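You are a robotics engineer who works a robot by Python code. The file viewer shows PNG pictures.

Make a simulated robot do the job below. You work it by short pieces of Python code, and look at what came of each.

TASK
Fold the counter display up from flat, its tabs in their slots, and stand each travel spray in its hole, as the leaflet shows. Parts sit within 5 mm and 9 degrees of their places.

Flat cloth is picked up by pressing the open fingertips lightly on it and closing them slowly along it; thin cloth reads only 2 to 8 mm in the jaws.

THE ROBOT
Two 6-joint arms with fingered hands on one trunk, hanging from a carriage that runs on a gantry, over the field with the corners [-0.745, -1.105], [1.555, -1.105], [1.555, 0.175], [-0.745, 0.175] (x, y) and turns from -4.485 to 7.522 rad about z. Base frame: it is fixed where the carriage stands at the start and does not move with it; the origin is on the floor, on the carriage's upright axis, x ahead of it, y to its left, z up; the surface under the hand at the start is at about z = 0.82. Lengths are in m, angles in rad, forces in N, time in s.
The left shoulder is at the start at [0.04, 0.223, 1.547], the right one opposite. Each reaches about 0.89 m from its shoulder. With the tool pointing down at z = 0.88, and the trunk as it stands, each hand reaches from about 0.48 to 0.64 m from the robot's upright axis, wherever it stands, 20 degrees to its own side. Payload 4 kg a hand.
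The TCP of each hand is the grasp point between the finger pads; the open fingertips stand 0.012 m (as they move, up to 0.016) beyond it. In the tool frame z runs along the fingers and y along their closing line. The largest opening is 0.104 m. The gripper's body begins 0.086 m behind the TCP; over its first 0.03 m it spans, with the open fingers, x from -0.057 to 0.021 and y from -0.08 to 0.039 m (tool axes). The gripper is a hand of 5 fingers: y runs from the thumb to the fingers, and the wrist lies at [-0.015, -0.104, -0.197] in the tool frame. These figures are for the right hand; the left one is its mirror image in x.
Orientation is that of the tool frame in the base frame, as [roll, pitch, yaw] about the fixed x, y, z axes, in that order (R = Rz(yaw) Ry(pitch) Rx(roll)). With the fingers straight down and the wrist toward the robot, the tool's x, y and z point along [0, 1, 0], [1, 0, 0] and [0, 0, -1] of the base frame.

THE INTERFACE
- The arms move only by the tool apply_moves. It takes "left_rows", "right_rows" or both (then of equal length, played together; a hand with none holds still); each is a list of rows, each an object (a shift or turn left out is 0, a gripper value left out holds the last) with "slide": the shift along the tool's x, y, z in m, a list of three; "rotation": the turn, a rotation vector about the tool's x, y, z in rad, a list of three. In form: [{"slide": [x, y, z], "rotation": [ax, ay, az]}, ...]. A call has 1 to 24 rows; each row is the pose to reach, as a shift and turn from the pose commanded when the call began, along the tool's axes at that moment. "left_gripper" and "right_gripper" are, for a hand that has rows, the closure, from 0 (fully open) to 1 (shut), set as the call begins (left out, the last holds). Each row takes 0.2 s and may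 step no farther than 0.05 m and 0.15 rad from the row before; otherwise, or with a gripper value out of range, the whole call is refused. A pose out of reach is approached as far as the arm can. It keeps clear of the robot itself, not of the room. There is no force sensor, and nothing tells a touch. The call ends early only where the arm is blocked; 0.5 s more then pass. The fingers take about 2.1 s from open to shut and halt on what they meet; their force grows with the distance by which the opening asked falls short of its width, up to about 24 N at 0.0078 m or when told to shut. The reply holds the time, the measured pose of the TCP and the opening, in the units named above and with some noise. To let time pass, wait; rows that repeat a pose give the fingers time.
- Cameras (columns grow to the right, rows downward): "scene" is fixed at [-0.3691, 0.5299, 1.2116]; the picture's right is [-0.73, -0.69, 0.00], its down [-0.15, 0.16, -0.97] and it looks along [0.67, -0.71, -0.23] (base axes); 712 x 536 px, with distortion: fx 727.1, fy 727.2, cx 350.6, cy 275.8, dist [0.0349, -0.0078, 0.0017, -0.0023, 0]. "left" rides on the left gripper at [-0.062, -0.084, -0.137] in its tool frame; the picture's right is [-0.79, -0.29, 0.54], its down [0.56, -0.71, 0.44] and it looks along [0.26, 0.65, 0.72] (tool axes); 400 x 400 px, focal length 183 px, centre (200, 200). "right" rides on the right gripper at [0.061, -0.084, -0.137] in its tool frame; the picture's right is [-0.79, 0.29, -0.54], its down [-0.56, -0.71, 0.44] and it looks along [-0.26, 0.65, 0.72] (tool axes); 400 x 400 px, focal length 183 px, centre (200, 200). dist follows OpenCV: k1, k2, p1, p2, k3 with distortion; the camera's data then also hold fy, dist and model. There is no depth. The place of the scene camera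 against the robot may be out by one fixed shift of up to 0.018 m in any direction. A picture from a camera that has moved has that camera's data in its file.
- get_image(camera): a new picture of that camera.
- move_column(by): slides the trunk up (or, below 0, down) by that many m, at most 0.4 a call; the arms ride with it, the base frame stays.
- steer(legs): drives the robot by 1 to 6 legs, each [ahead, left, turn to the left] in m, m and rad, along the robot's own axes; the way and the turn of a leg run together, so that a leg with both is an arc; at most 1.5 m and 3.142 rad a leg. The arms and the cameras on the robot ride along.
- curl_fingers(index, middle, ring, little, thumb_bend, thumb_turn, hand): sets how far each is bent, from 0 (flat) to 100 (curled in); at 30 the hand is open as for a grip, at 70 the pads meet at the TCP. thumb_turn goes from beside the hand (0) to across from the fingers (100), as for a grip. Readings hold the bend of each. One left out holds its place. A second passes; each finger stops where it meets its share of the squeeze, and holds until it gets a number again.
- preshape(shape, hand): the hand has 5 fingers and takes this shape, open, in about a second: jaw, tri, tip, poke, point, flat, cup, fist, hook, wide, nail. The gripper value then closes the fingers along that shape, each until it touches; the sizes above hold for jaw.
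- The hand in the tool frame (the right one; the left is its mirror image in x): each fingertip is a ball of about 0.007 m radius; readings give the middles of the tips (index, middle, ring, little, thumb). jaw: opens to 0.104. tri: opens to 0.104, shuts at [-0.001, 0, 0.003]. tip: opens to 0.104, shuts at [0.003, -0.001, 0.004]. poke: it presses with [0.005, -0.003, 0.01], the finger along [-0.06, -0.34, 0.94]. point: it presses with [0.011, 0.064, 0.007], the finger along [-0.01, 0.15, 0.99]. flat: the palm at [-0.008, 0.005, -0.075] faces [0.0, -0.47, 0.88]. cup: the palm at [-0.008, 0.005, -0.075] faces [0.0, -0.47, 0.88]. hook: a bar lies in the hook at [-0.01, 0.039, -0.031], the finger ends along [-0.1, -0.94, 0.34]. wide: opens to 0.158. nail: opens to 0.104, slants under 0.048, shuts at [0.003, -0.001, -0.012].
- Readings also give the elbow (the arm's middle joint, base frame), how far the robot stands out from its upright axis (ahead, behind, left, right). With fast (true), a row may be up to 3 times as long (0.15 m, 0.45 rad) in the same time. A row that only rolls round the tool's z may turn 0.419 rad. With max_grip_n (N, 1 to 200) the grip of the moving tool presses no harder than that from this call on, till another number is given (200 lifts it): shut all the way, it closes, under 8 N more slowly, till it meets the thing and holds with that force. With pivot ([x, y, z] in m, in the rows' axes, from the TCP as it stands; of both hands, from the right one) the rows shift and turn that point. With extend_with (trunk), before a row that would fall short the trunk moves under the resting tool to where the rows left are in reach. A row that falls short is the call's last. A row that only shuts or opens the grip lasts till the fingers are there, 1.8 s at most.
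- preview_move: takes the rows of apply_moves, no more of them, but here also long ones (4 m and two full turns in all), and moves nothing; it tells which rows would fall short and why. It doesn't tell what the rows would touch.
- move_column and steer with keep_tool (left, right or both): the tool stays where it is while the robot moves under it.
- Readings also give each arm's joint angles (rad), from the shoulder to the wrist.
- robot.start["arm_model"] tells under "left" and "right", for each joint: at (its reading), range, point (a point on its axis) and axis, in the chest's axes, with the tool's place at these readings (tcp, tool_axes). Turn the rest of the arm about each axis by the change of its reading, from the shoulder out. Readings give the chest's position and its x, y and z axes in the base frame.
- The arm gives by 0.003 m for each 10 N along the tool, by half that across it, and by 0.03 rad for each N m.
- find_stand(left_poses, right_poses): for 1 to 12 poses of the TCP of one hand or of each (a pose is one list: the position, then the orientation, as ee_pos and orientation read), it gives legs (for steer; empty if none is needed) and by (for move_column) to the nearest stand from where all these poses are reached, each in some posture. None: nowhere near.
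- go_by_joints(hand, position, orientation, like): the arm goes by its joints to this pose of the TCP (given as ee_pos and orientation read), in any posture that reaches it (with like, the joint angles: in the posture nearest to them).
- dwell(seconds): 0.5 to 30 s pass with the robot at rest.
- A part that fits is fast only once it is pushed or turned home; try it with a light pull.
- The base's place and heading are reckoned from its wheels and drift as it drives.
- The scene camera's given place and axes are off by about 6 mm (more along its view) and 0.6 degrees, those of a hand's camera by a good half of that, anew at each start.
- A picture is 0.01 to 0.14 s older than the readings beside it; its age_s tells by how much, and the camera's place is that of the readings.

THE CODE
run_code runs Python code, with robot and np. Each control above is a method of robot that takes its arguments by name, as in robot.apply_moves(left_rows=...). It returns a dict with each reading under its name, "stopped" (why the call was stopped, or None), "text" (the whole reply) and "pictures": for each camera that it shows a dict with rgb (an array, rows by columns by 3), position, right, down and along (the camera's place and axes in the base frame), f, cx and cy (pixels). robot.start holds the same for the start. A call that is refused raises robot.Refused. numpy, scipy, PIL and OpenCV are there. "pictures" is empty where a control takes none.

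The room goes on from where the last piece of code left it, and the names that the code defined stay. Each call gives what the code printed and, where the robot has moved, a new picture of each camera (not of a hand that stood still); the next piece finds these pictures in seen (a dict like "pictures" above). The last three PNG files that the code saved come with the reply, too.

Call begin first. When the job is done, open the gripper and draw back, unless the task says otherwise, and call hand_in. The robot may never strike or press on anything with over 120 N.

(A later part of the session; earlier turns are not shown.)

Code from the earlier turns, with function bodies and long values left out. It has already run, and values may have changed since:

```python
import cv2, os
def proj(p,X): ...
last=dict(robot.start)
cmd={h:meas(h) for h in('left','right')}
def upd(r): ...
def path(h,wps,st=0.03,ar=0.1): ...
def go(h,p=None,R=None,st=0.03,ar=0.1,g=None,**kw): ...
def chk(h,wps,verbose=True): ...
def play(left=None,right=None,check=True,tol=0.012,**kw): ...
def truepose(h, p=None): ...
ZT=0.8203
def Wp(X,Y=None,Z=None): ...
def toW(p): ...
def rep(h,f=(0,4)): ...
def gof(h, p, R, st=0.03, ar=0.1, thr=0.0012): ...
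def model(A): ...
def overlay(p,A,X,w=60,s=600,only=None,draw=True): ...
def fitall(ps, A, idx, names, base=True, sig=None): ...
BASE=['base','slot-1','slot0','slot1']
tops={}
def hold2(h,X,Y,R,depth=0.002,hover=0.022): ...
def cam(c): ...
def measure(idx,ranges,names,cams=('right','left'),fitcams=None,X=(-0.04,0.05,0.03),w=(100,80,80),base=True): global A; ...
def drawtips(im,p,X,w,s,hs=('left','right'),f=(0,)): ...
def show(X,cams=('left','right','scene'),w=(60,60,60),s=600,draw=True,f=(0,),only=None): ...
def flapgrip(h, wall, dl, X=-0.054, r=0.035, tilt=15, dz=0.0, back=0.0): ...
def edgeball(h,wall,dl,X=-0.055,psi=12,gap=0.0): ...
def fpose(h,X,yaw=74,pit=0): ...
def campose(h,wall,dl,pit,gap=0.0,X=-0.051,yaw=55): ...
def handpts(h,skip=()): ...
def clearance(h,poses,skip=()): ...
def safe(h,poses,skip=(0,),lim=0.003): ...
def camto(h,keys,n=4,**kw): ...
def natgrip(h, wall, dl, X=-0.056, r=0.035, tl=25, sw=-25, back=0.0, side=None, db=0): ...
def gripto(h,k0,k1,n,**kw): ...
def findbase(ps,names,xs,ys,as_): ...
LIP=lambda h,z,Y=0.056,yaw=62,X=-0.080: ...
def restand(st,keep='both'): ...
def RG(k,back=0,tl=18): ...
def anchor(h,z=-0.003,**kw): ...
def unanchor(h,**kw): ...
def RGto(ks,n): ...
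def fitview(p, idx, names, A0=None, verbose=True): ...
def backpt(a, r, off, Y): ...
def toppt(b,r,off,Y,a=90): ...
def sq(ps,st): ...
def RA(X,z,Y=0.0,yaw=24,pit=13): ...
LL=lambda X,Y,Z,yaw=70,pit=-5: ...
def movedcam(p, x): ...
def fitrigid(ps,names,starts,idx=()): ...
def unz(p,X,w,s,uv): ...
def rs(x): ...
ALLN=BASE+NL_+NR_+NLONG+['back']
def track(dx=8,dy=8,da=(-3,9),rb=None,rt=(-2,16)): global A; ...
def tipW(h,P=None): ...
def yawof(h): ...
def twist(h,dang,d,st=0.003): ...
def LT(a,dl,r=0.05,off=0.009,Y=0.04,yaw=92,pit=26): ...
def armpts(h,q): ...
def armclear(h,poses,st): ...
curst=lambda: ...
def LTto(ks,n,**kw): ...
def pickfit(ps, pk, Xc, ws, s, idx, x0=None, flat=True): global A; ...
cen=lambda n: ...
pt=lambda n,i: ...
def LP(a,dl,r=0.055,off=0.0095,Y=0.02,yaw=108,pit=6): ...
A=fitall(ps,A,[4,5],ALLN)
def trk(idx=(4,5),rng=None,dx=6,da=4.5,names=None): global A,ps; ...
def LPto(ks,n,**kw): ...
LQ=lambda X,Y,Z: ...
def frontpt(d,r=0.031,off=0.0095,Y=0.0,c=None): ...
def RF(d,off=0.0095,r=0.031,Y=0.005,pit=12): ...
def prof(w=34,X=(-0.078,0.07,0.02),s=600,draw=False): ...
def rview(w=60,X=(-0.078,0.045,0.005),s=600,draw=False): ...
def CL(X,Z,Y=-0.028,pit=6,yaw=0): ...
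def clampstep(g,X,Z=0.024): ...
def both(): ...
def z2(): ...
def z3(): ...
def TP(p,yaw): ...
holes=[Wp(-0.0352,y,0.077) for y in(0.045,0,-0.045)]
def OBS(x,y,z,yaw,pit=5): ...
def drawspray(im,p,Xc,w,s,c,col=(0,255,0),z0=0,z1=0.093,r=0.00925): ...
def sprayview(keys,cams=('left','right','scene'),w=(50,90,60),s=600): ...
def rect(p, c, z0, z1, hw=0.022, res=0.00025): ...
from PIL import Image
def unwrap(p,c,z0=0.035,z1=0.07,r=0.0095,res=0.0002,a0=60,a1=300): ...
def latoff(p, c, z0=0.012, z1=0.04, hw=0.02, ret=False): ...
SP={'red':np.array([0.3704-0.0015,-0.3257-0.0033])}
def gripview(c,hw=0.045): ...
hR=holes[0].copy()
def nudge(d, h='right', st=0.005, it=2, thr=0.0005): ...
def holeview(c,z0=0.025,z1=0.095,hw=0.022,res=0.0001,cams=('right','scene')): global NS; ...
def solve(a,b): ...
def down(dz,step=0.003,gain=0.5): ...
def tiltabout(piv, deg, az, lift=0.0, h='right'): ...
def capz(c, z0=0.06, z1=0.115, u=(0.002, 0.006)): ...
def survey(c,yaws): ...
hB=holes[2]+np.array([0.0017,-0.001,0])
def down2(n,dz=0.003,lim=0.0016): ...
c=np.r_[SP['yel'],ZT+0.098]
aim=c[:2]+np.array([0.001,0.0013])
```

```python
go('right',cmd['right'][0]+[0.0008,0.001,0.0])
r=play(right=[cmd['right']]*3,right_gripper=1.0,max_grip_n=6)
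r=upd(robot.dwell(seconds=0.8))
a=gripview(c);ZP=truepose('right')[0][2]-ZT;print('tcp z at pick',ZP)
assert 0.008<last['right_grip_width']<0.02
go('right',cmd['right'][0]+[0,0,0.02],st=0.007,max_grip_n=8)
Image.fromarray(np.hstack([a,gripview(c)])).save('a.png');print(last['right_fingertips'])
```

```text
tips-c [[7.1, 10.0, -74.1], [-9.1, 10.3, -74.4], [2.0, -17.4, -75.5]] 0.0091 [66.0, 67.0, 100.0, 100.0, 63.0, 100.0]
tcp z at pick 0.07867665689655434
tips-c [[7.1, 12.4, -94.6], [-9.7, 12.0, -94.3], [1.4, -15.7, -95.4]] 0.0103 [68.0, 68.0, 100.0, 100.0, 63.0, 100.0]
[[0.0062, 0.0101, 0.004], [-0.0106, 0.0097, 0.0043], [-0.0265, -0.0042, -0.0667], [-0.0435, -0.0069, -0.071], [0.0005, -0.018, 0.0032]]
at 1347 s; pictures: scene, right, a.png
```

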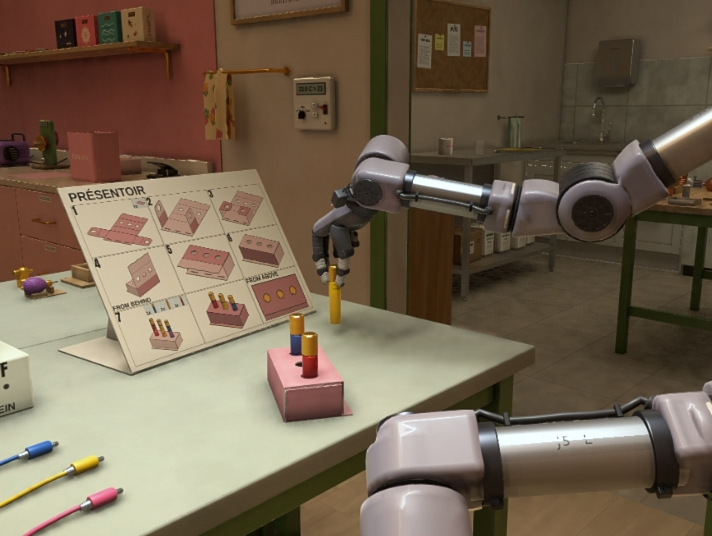

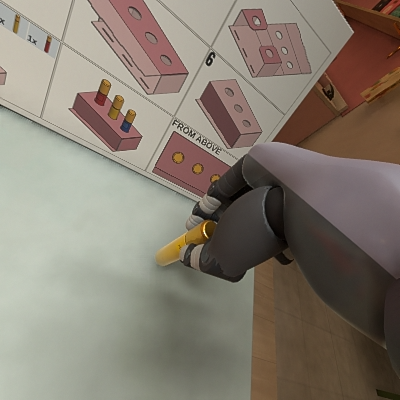

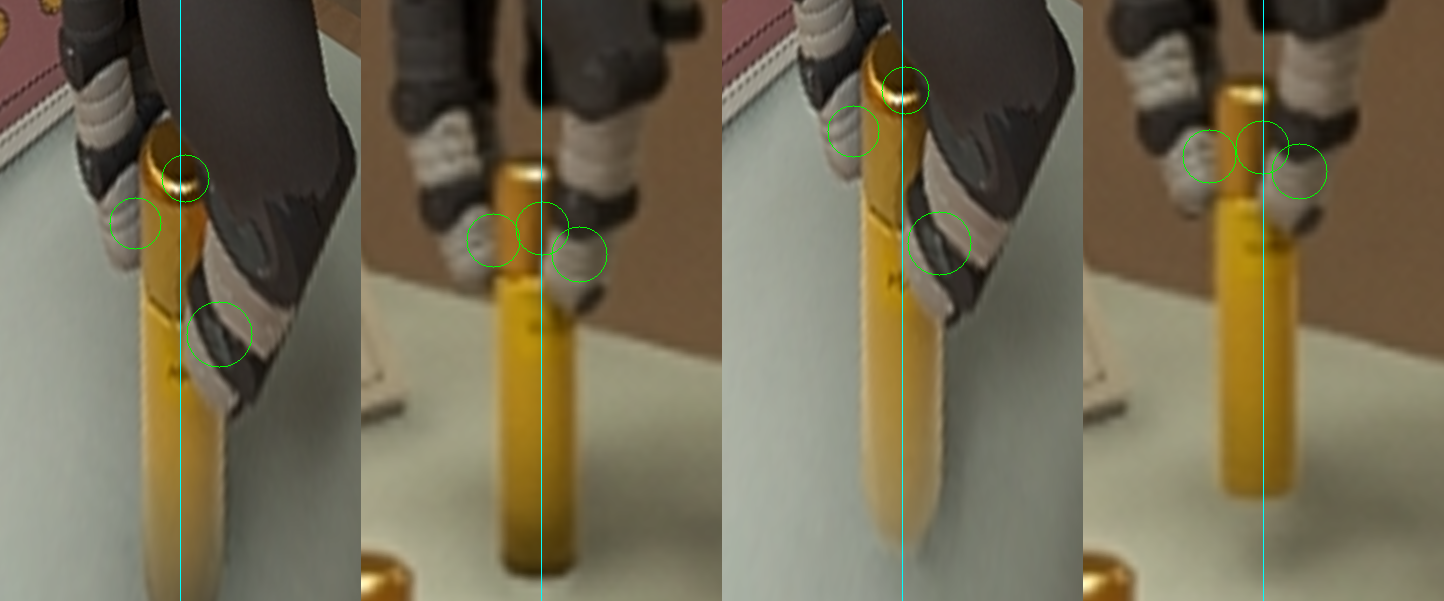

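```python
hY=holes[1]+np.array([0.002,-0.0007,0])
tops={'red':(np.r_[hR[:2]+[0.0017,-0.001],ZT+0.102],),'blue':(np.r_[hB[:2],ZT+0.102],)};SPR=True
for yaw in (50,60,70): print(yaw,clearance('right',[TP([hY[0],hY[1],ZT+z],yaw) for z in(0.14,0.11,0.09,0.074)]))
ps=path('right',[TP([c[0],c[1],ZT+0.2],-6),TP([hY[0],hY[1],ZT+0.2],60)],st=0.02,ar=0.08)
play(right=ps)
go('right',*TP([hY[0],hY[1],ZT+0.138],60),st=0.01)
Image.fromarray(np.hstack([holeview(hY,z0=0.02,z1=0.16,hw=0.03,res=0.0002),holeview(hY)])).save('a.png');rep('right',(0,1,4));print(last['right_fingertips'])
```

```text
50 (-0.0026, 'pip2', 3)
60 (-0.0019, 'pip2', 3)
70 (0.0004, 'pip2', 3)
right err [-2.8 -0.7 -0.1] rot [-1.  5. -4.] tipsW [[-28.7, 4.1, 135.6], [-27.6, -12.3, 136.5], [-55.9, -2.6, 137.7]] [67.0, 68.0, 100.0, 100.0, 63.0, 100.0] 0.0088
[[0.0058, 0.0095, 0.0053], [-0.0106, 0.0097, 0.0043], [-0.0265, -0.0042, -0.0667], [-0.0435, -0.0069, -0.071], [0.0005, -0.018, 0.0032]]
at 1353 s; pictures: scene, right, a.png
```

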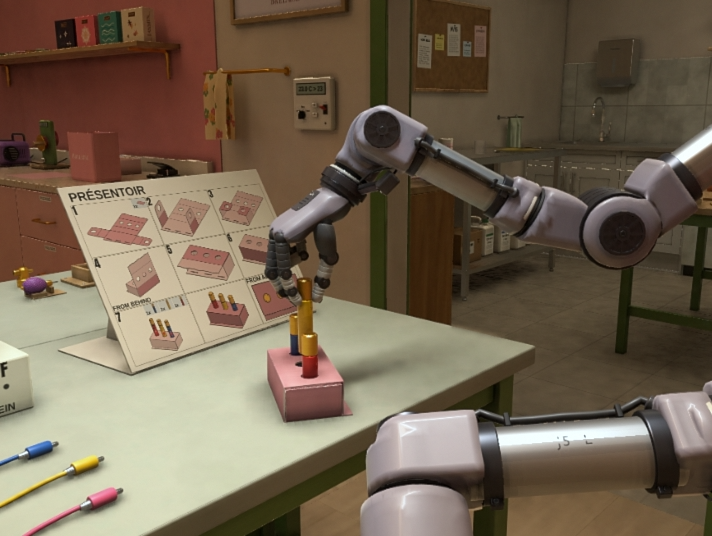

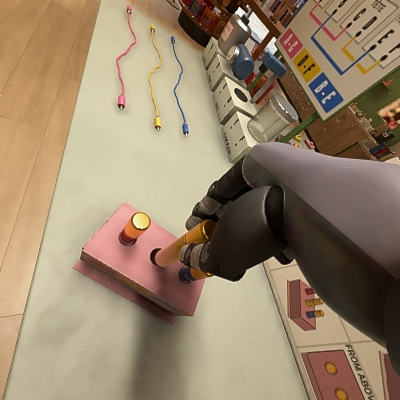

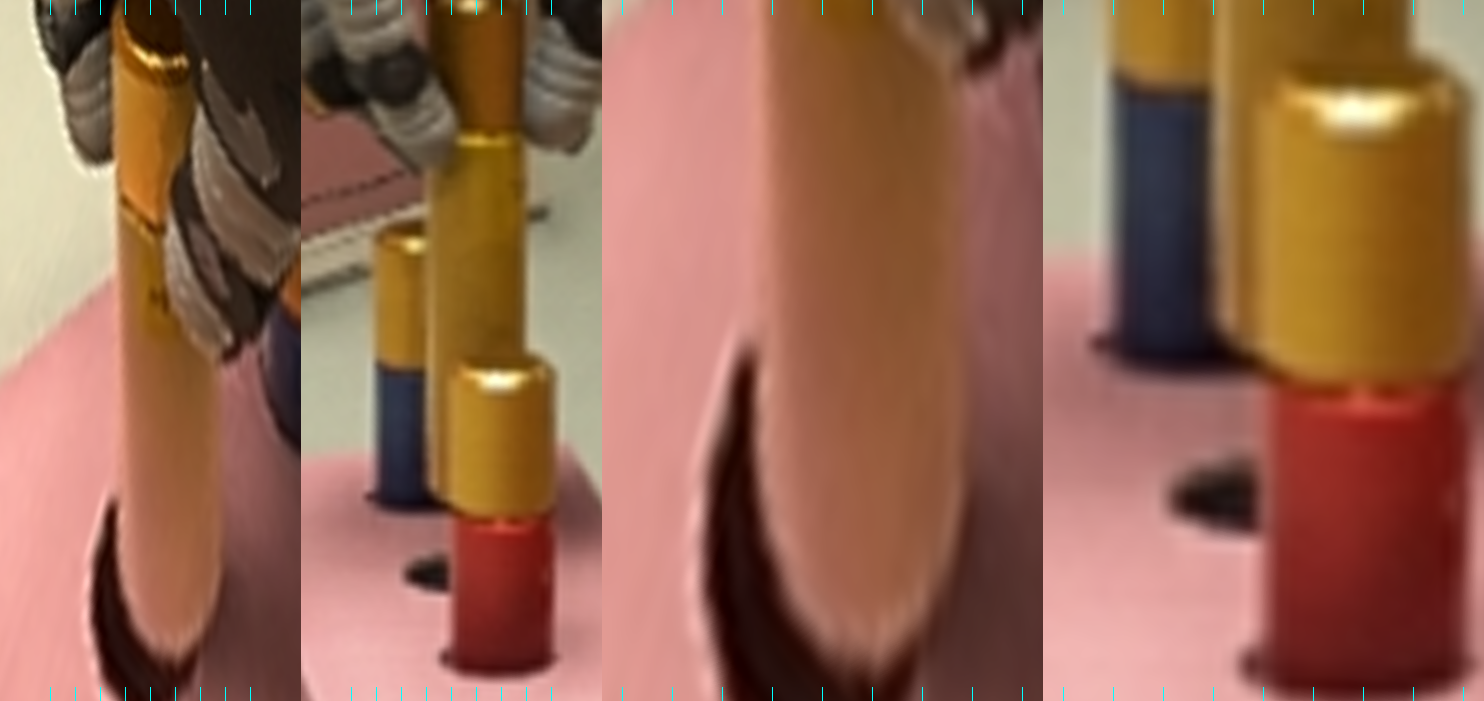

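```python
H,nm=handpts('right')
for h_,n_ in zip(H,nm):
    if n_[-1] in '23': print(n_,(h_*1000).round(1))
for yaw in (60,66,72,80):
    print(yaw,[clearance('right',[TP([hY[0],hY[1],ZT+z],yaw)])[:2] for z in(0.085,0.08,0.076)])
p=cam('scene');T=truepose('right');k=8;x0,y0=255,215
im=cv2.resize(p['rgb'][y0:y0+120,x0:x0+100],None,fx=k,fy=k,interpolation=cv2.INTER_CUBIC);im2=im.copy()
for h_,n_ in zip(H,nm):
    if n_[-1] in '23':
        X=T[0]+T[1]@h_[:3];q=(proj(p,X)[0]-[x0,y0])*k;rr=h_[3]*p['f']/((X-p['position'])@p['along'])*k
        cv2.circle(im2,(int(q[0]),int(q[1])),int(rr),(0,255,0) if n_[-1]=='2' else (0,255,255),1)
Image.fromarray(np.hstack([im,im2])).save('a.png')
```

```text
tip2 [-26.5  -4.2 -66.7   7.5]
tip3 [-43.5  -6.9 -71.    7.5]
pip2 [-29.   3. -30.  11.]
dip2 [-29. -19. -42.  10.]
pip3 [-47.  -2. -38.  11.]
dip3 [-47. -24. -50.  10.]
60 [(0.0067, 'pip2'), (0.0023, 'pip2'), (-0.0007, 'pip2')]
66 [(0.0074, 'pip2'), (0.0032, 'pip2'), (0.0004, 'pip2')]
72 [(0.0084, 'pip2'), (0.0046, 'pip2'), (0.002, 'pip2')]
80 [(0.0104, 'pip2'), (0.007, 'pip2'), (0.0049, 'pip2')]
at 1353 s; pictures: a.png
```

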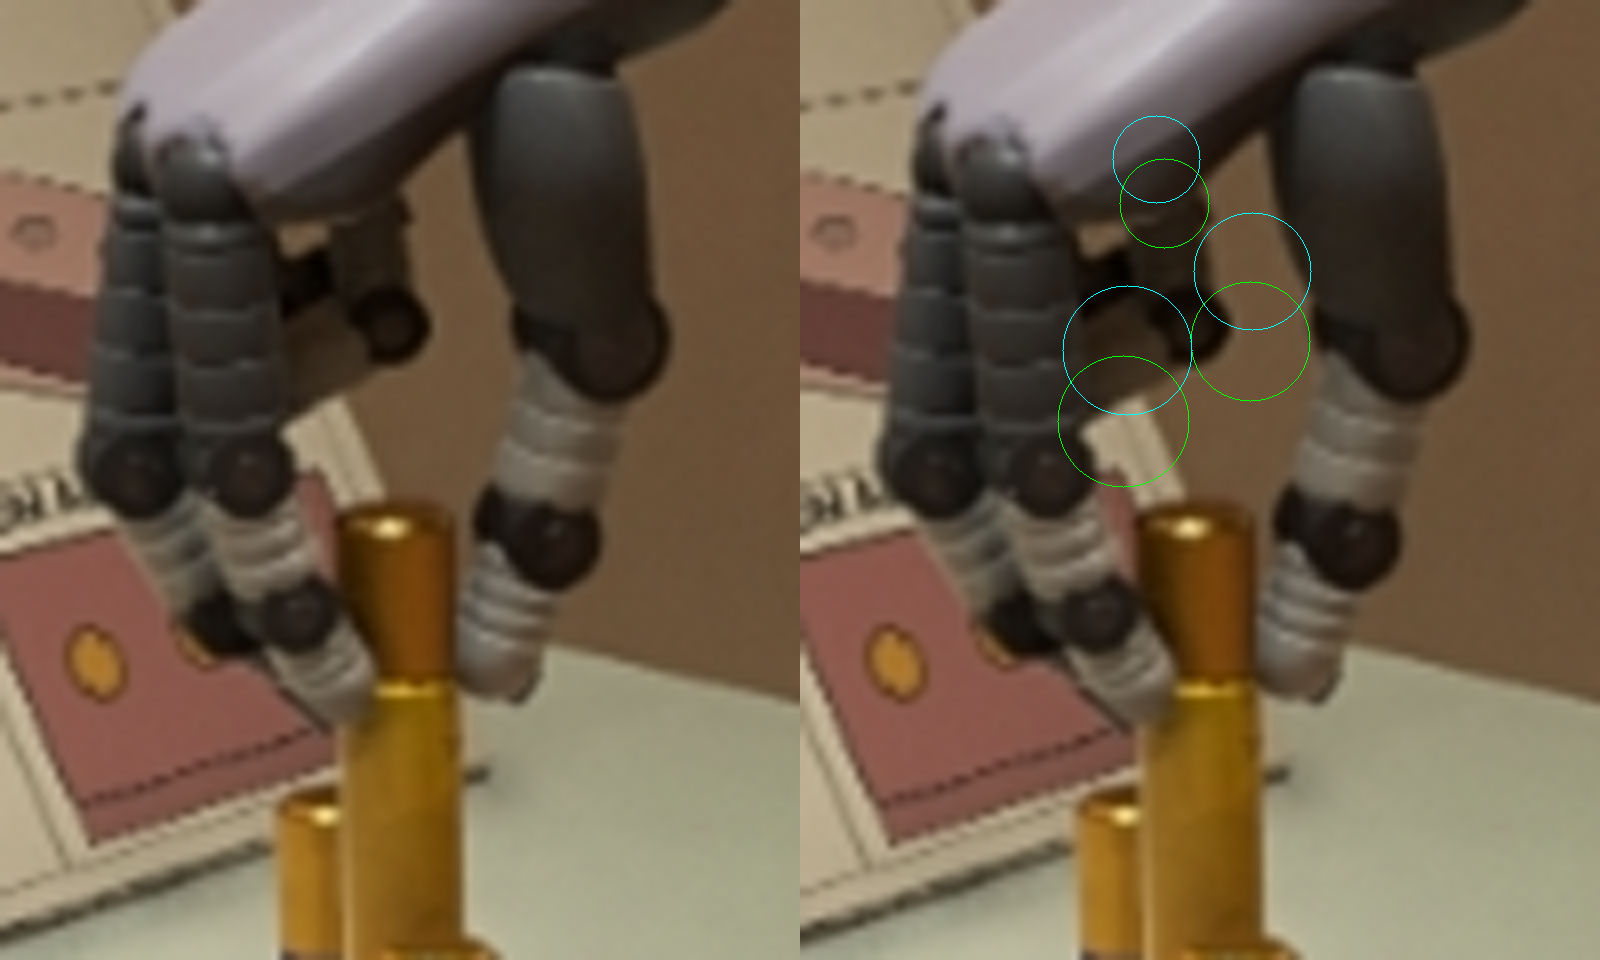

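```python
holeview(hY)
d=solve(-0.0042,-0.0027);print(d)
go('right',cmd['right'][0]+[d[0],d[1],-0.002],st=0.002)
go('right',cmd['right'][0]+[0,0,-0.008],st=0.003)
Image.fromarray(np.hstack([holeview(hY,z0=0.02,z1=0.16,hw=0.03,res=0.0002),holeview(hY)])).save('a.png');rep('right',(0,1,4));print(last['right_fingertips'])
```

```text
[-0.0007  0.0043]
right off by [-0.0016 -0.0037  0.0019] 0.007
right err [-2.8  1.4  0.6] rot [-0.  7. -3.] tipsW [[-25.4, 9.1, 126.3], [-24.3, -7.2, 127.2], [-52.6, 2.4, 128.4]] [67.0, 68.0, 100.0, 100.0, 63.0, 100.0] 0.0088
[[0.0058, 0.0095, 0.0053], [-0.0106, 0.0097, 0.0043], [-0.0265, -0.0042, -0.0667], [-0.0435, -0.0069, -0.071], [0.0005, -0.018, 0.0032]]
at 1355 s; pictures: scene, right, a.png
```

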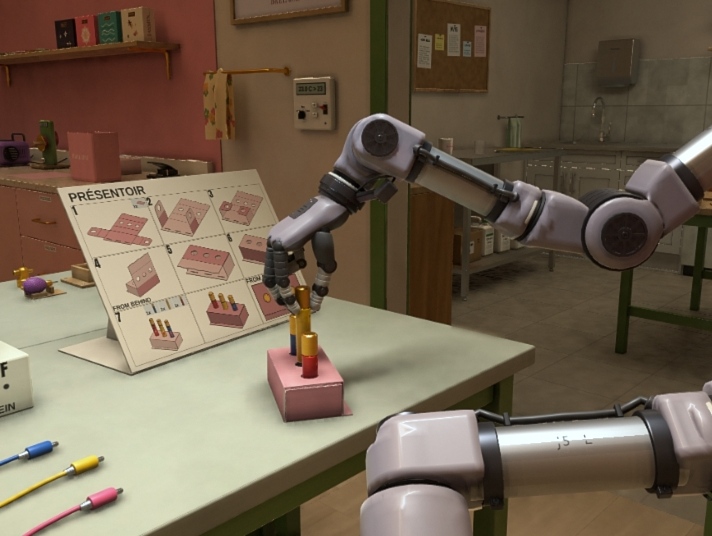

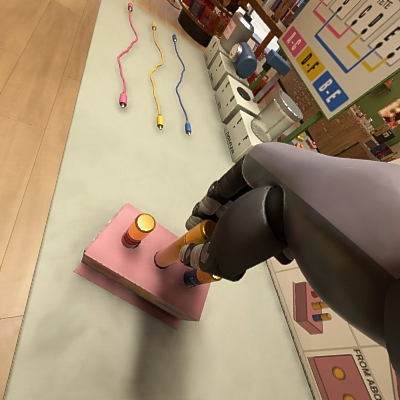

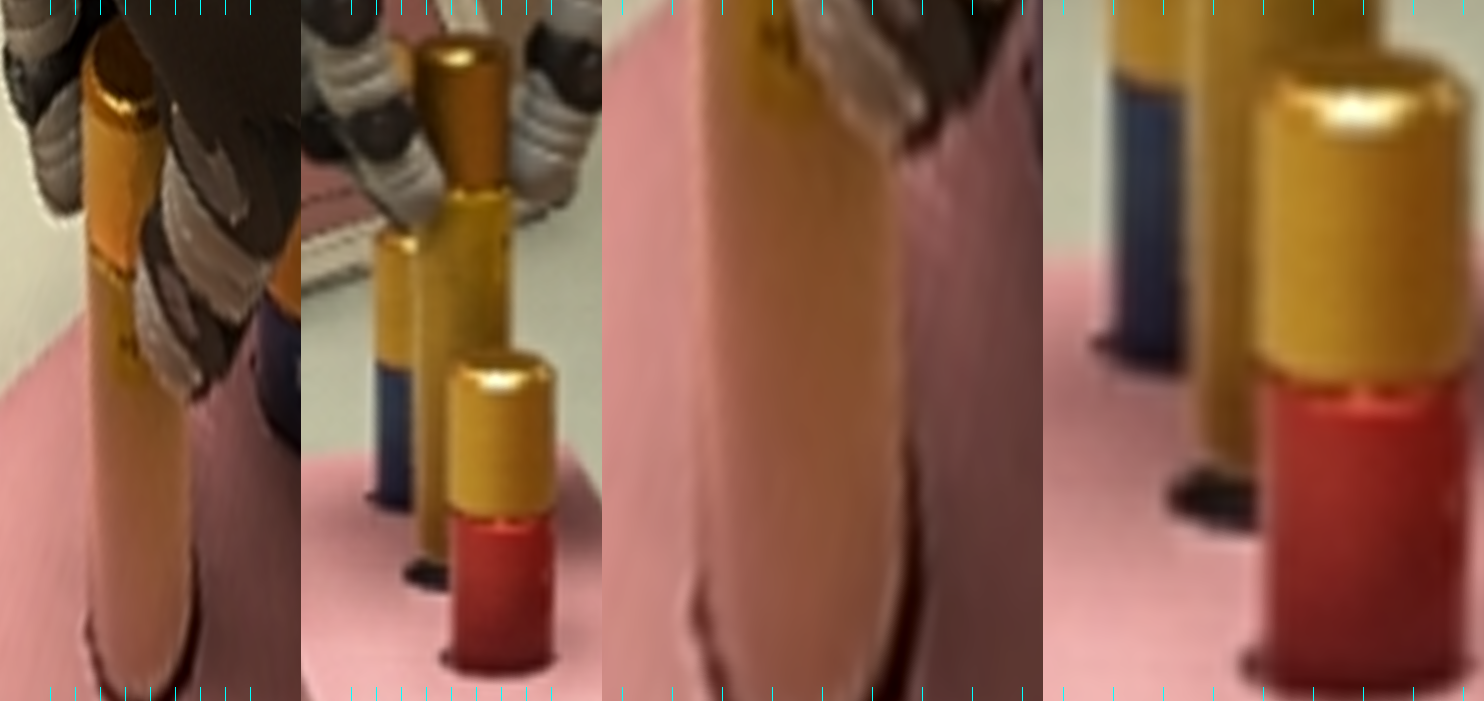

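```python
d=solve(0.0005,0.0)
go('right',cmd['right'][0]+[d[0],d[1],-0.007],st=0.002)
Image.fromarray(np.hstack([holeview(hY,z0=0.02,z1=0.16,hw=0.03,res=0.0002),holeview(hY)])).save('a.png');rep('right',(0,1,4));print(last['right_fingertips'])
```

```text
right err [-2.7 -0.2  0.7] rot [-3.  4. -3.] tipsW [[-25.3, 7.0, 119.5], [-24.3, -9.4, 120.4], [-52.5, 0.3, 121.5]] [67.0, 68.0, 100.0, 100.0, 63.0, 100.0] 0.0088
[[0.0058, 0.0095, 0.0053], [-0.0106, 0.0097, 0.0043], [-0.0265, -0.0042, -0.0667], [-0.0435, -0.0069, -0.071], [0.0005, -0.018, 0.0032]]
at 1356 s; pictures: scene, right, a.png
```

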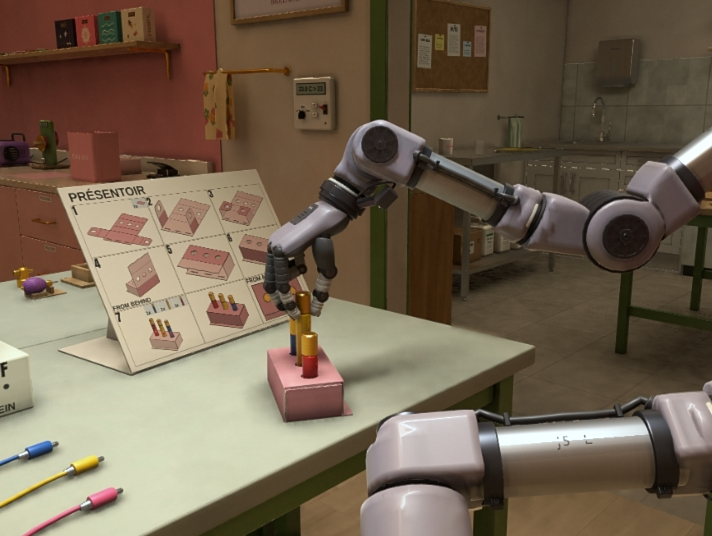

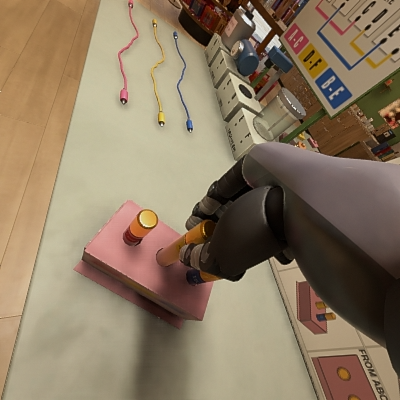

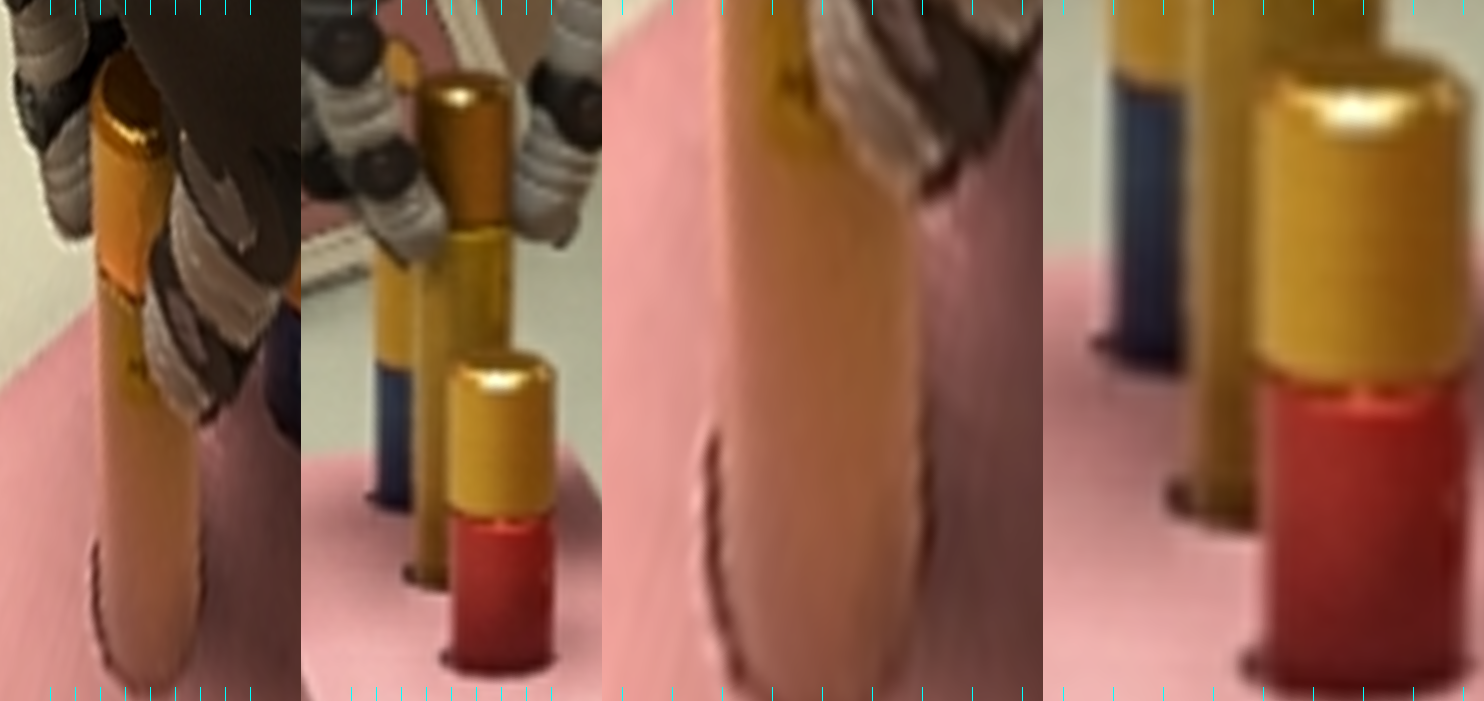

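```python
d=solve(0.0,-0.0005)
go('right',cmd['right'][0]+[d[0],d[1],-0.036],st=0.004)
Image.fromarray(holeview(hY,z0=0.02,z1=0.15,hw=0.05,res=0.00016)).save('a.png');rep('right',(0,1,4));print(last['right_fingertips'])
```

```text
right err [-3.   0.4 -0.9] rot [-0.  6. -4.] tipsW [[-25.2, 7.3, 81.9], [-24.2, -9.1, 82.8], [-52.4, 0.6, 83.9]] [67.0, 68.0, 100.0, 100.0, 63.0, 100.0] 0.0088
[[0.0058, 0.0095, 0.0053], [-0.0106, 0.0097, 0.0043], [-0.0265, -0.0042, -0.0667], [-0.0435, -0.0069, -0.071], [0.0005, -0.018, 0.0032]]
at 1359 s; pictures: scene, right, a.png
```

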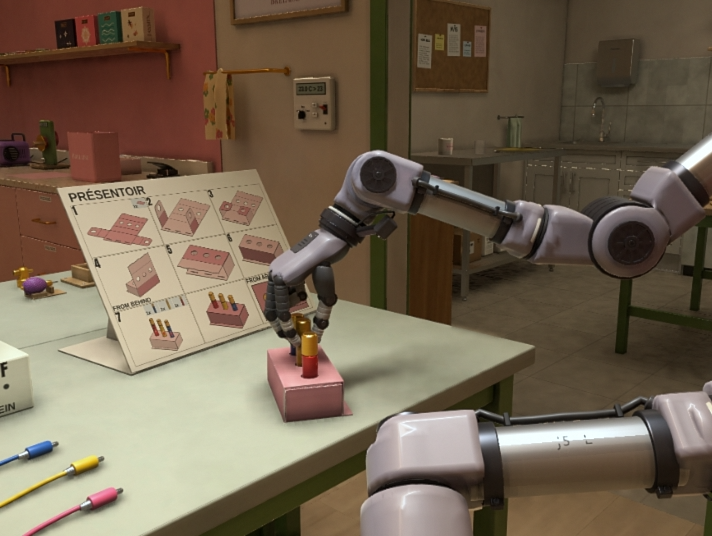

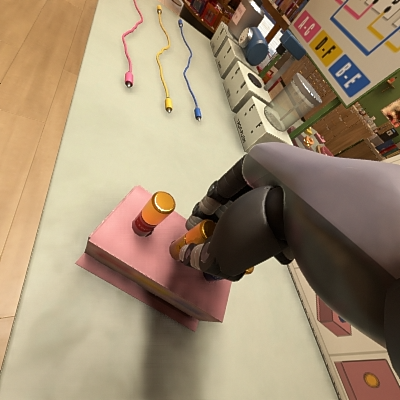

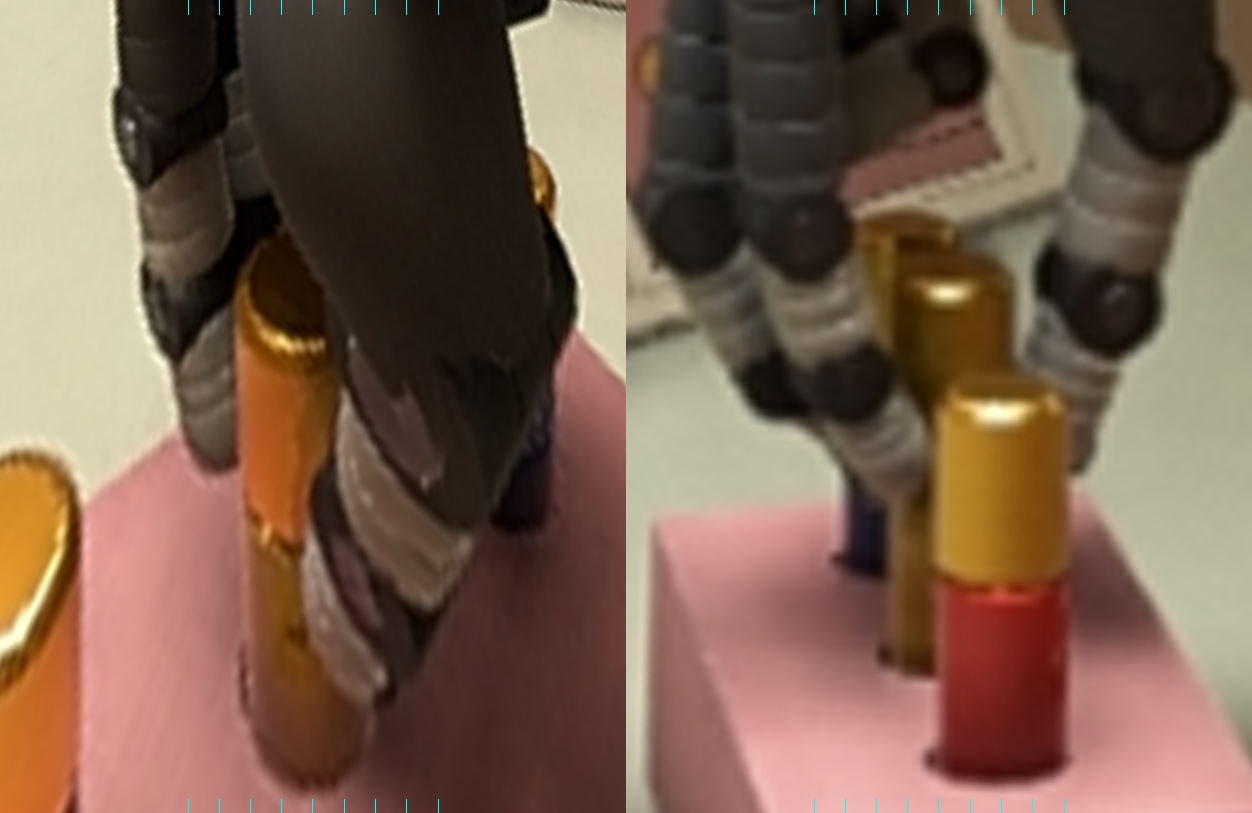

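```python
go('right',cmd['right'][0]+[0,0,-0.006],st=0.002)
Image.fromarray(holeview(hY,z0=0.02,z1=0.15,hw=0.05,res=0.00016)).save('a.png');rep('right',(0,1,4));print(last['right_fingertips'])
```

```text
right err [-2.9  2.6 -0.1] rot [-3.  6. -5.] tipsW [[-25.1, 9.5, 76.6], [-24.1, -6.9, 77.5], [-52.3, 2.8, 78.6]] [67.0, 68.0, 100.0, 100.0, 63.0, 100.0] 0.0088
[[0.0058, 0.0095, 0.0053], [-0.0106, 0.0097, 0.0043], [-0.0265, -0.0042, -0.0667], [-0.0435, -0.0069, -0.071], [0.0005, -0.018, 0.0032]]
at 1360 s; pictures: scene, right, a.png
```

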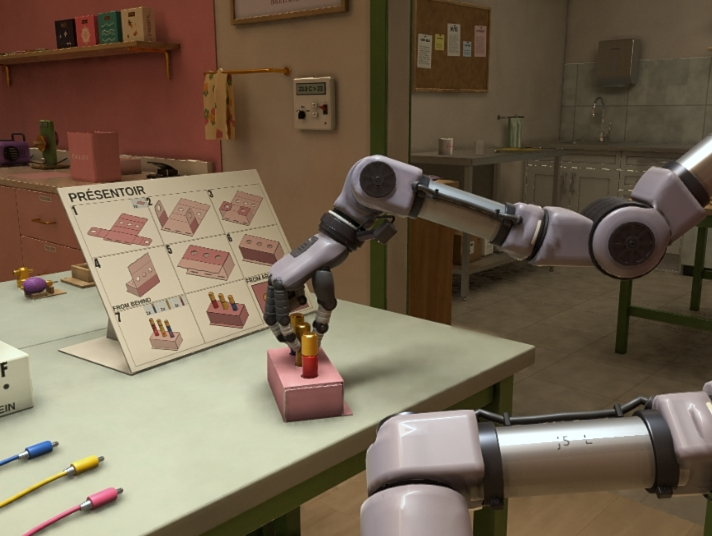

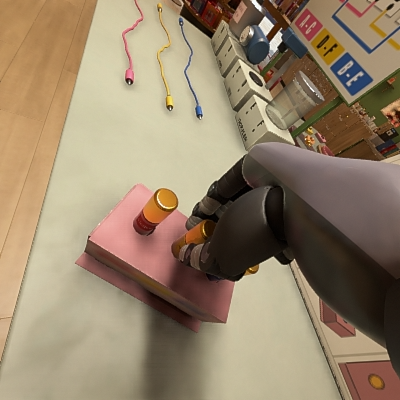

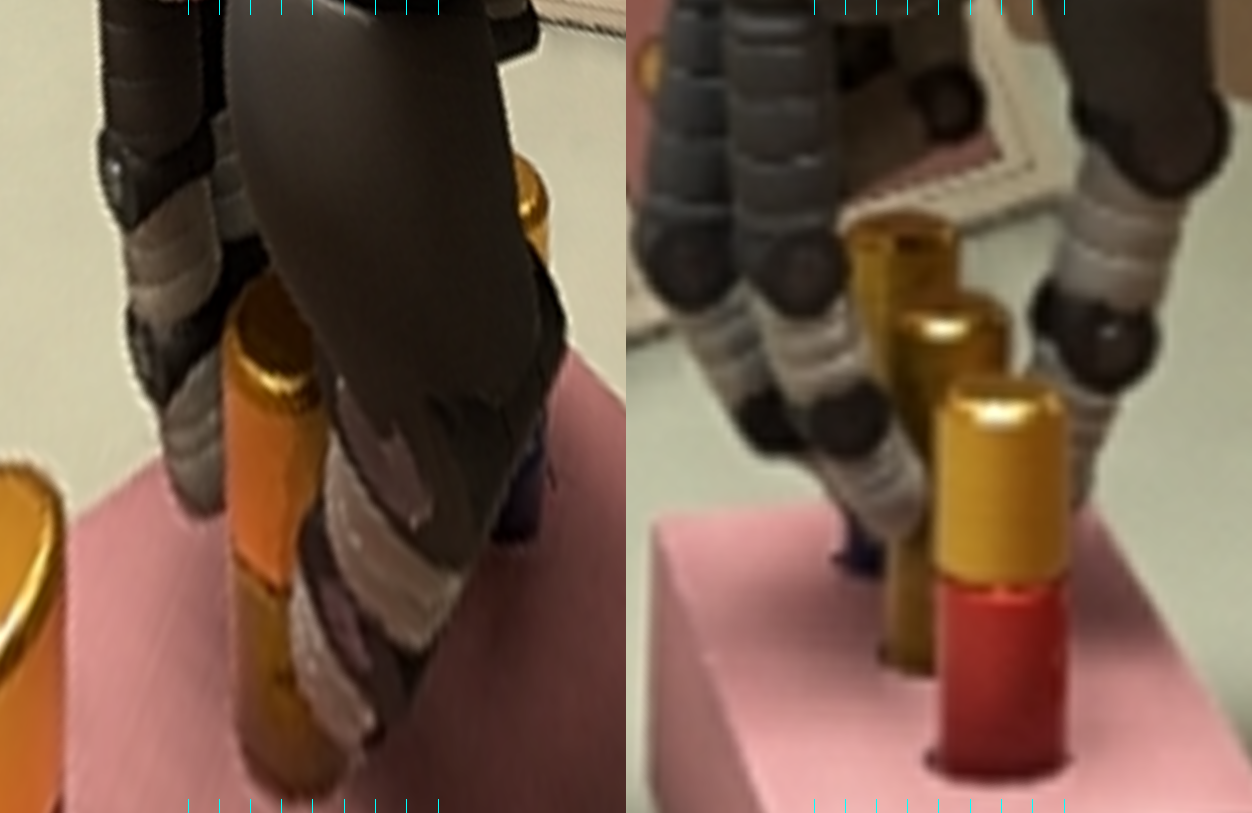

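```python
play(right=[cmd['right']]*3,right_gripper=0.66)
upd(robot.dwell(seconds=0.5));print(last['right_grip_width'],last['right_bend'])
a=holeview(hY,z0=0.02,z1=0.15,hw=0.05,res=0.0002)
if last['right_grip_width']>0.028:
    go('right',cmd['right'][0]+[0,0,0.08],st=0.012)
Image.fromarray(np.hstack([a,holeview(hY,z0=0.02,z1=0.15,hw=0.05,res=0.0002)])).save('a.png')
```

```text
0.0354 [56.0, 57.0, 95.0, 96.0, 56.0, 100.0]
right off by [-0.0026 -0.0024  0.0023] 0.007
at 1364 s; pictures: scene, right
```

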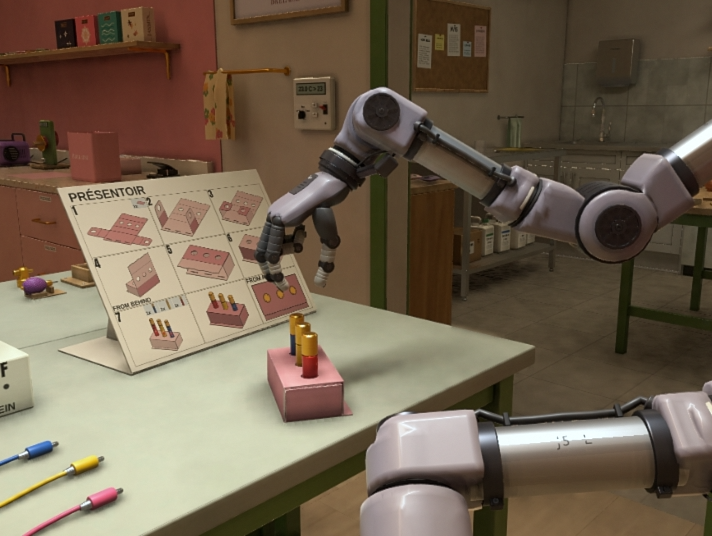

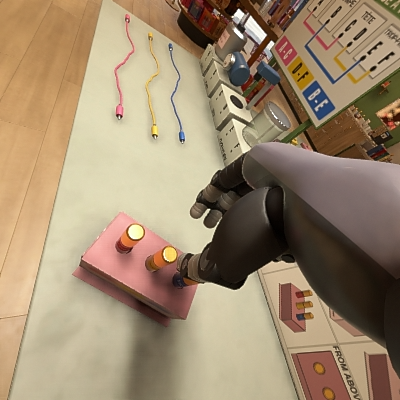

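```python
tops={k:(np.r_[h_[:2],ZT+0.102],) for k,h_ in zip(('red','yel','blue'),(hR,hY,hB))}
w1=Wp(-0.13,-0.11,0.16) if Wp.__code__.co_argcount>=3 else Wp([-0.13,-0.11,0.16])
print(w1)
wps=[TP(w1,85),TP(w1-[0,0,0.12],85)]
chk('right',wps);print(clearance('right',path('right',wps)))
```

```text
[ 0.3501 -0.2446  0.9803]
right ok min margin 0.35 [ 0.68  0.33  0.    1.12  0.77 -1.41 -0.9 ]
(0.0302, 'tip4', 8)
at 1364 s; pictures: none, as the robot has not moved
```

```python
play(right=path('right',wps,st=0.025))
p=cam('right')
Image.fromarray(cv2.resize(p['rgb'],(1000,1000),interpolation=cv2.INTER_CUBIC)).save('a.png')
print(toW(p['position']))
```

```text
[-0.2328 -0.0944  0.175 ]
at 1366 s; pictures: scene, right, a.png
```

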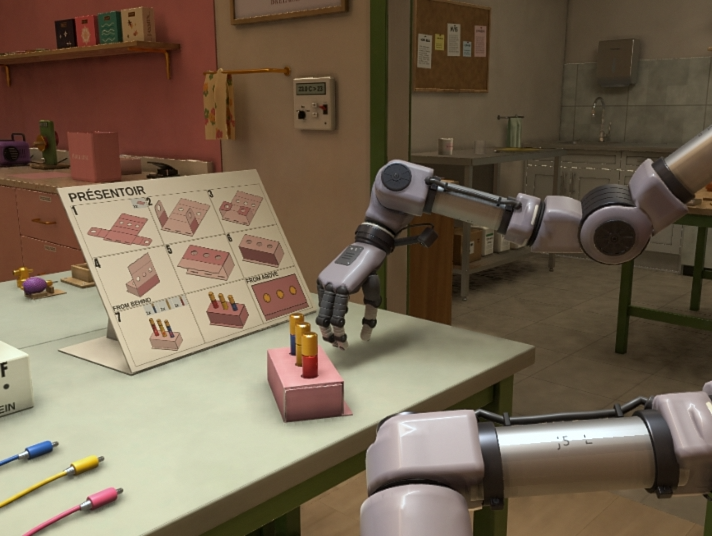

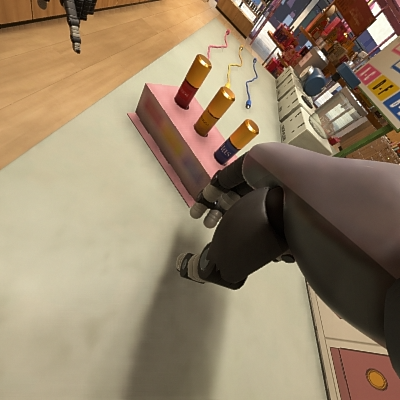

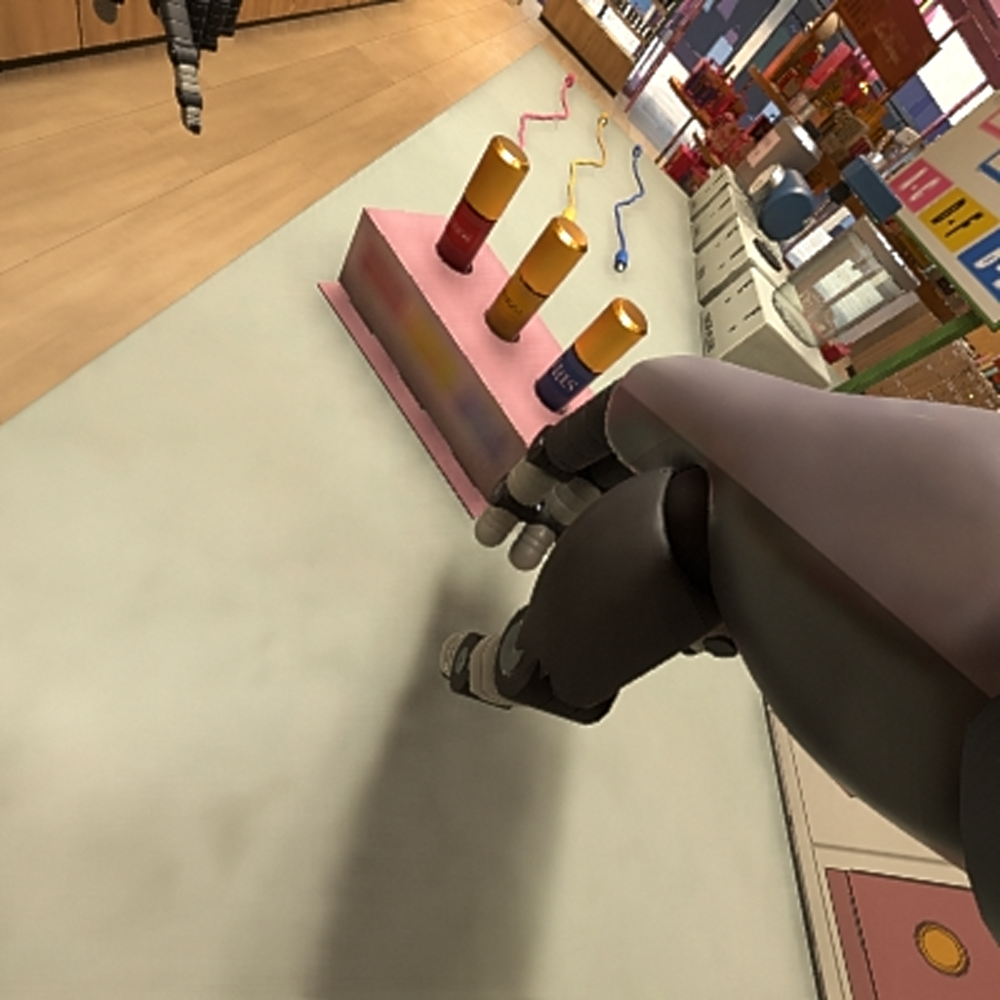

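```python
pA=cam('right')
w2=Wp(-0.06,-0.135,0.06) if Wp.__code__.co_argcount>=3 else Wp([-0.06,-0.135,0.06])
wps=[TP(w1+[0,0,-0.04],85),TP(w2+[0,0,0.06],55),TP(w2,55)]
chk('right',wps);print(clearance('right',path('right',wps)))
print(A,ALLN)
```

```text
right ok min margin 0.26 [ 0.84  0.21  0.    0.89  0.4  -1.14 -0.42]
(0.0502, 'tip4', 10)
[87.     91.     88.     91.     92.4394 90.1528 87.0427] ['base', 'slot-1', 'slot0', 'slot1', 'flapl', 'holel', 'sidel', 'flapr', 'holer', 'sider', 'top', 'front', 'th0', 'th1', 'th-1', 'back']
at 1366 s; pictures: none, as the robot has not moved
```

```python
play(right=path('right',wps,st=0.025))
pB=cam('right');pS=cam('scene')
ps=[pA,pB,pS]
findbase(ps,BASE+['sidel','sider'],np.arange(-4,5,2),np.arange(-6,5,2),np.arange(-3,3.1,1.5))
A=fitall(ps,A,(4,5,6),ALLN)
X0=np.array([-0.035,0,0.04])
Image.fromarray(np.hstack([overlay(p,A,X0,w,640) for p,w in zip(ps,(85,100,65))])).save('a.png')
Image.fromarray(np.hstack([overlay(p,A,X0,w,640,draw=False) for p,w in zip(ps,(85,100,65))])).save('b.png')
m=model(A);m9=model(np.full(7,90.))
for k in('th1','th0','th-1','holel','holer'): print(k,(m[k][:-1].mean(0)*1000).round(1),(m9[k][:-1].mean(0)*1000).round(1))
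for k in('front','slot0'): print(k,(m[k]*1000).round(1).tolist(),(m9[k]*1000).round(1).tolist())
```

```text
[[0.133, -2.0, 0.0, 1.5], [0.132, -2.0, 0.0, 0.0], [0.13, -2.0, -2.0, 0.0]]
score 0.135 A [87.  91.  88.  91.  93.3 88.1 88.5] dW [ 2.6 -1.6 -1.4] B [ 0.3293 -0.076 ] -32.6
th1 [-37.8  45.   46.7] [-35.1  45.   47.7]
th0 [-37.8  -0.   46.7] [-35.1  -0.   47.7]
th-1 [-37.8 -45.   46.7] [-35.1 -45.   47.7]
holel [-34.5  46.5  43.3] [-34.5  44.3  42.3]
holer [-34.5 -45.8  42.8] [-34.5 -44.3  42.3]
front [[-75.0, -75.0, 45.8], [-75.1, -75.0, 1.3], [-75.1, 75.0, 1.3], [-75.0, 75.0, 45.8], [-75.0, -75.0, 45.8]] [[-72.3, -75.0, 47.7], [-72.3, -75.0, 3.2], [-72.3, 75.0, 3.2], [-72.3, 75.0, 47.7], [-72.3, -75.0, 47.7]]
slot0 [[-73.3, -13.0, 0.5], [-73.3, 13.0, 0.5], [-69.7, 13.0, 0.5], [-69.7, -13.0, 0.5], [-73.3, -13.0, 0.5]] [[-73.3, -13.0, 0.5], [-73.3, 13.0, 0.5], [-69.7, 13.0, 0.5], [-69.7, -13.0, 0.5], [-73.3, -13.0, 0.5]]
at 1369 s; pictures: scene, right, a.png, b.png
```

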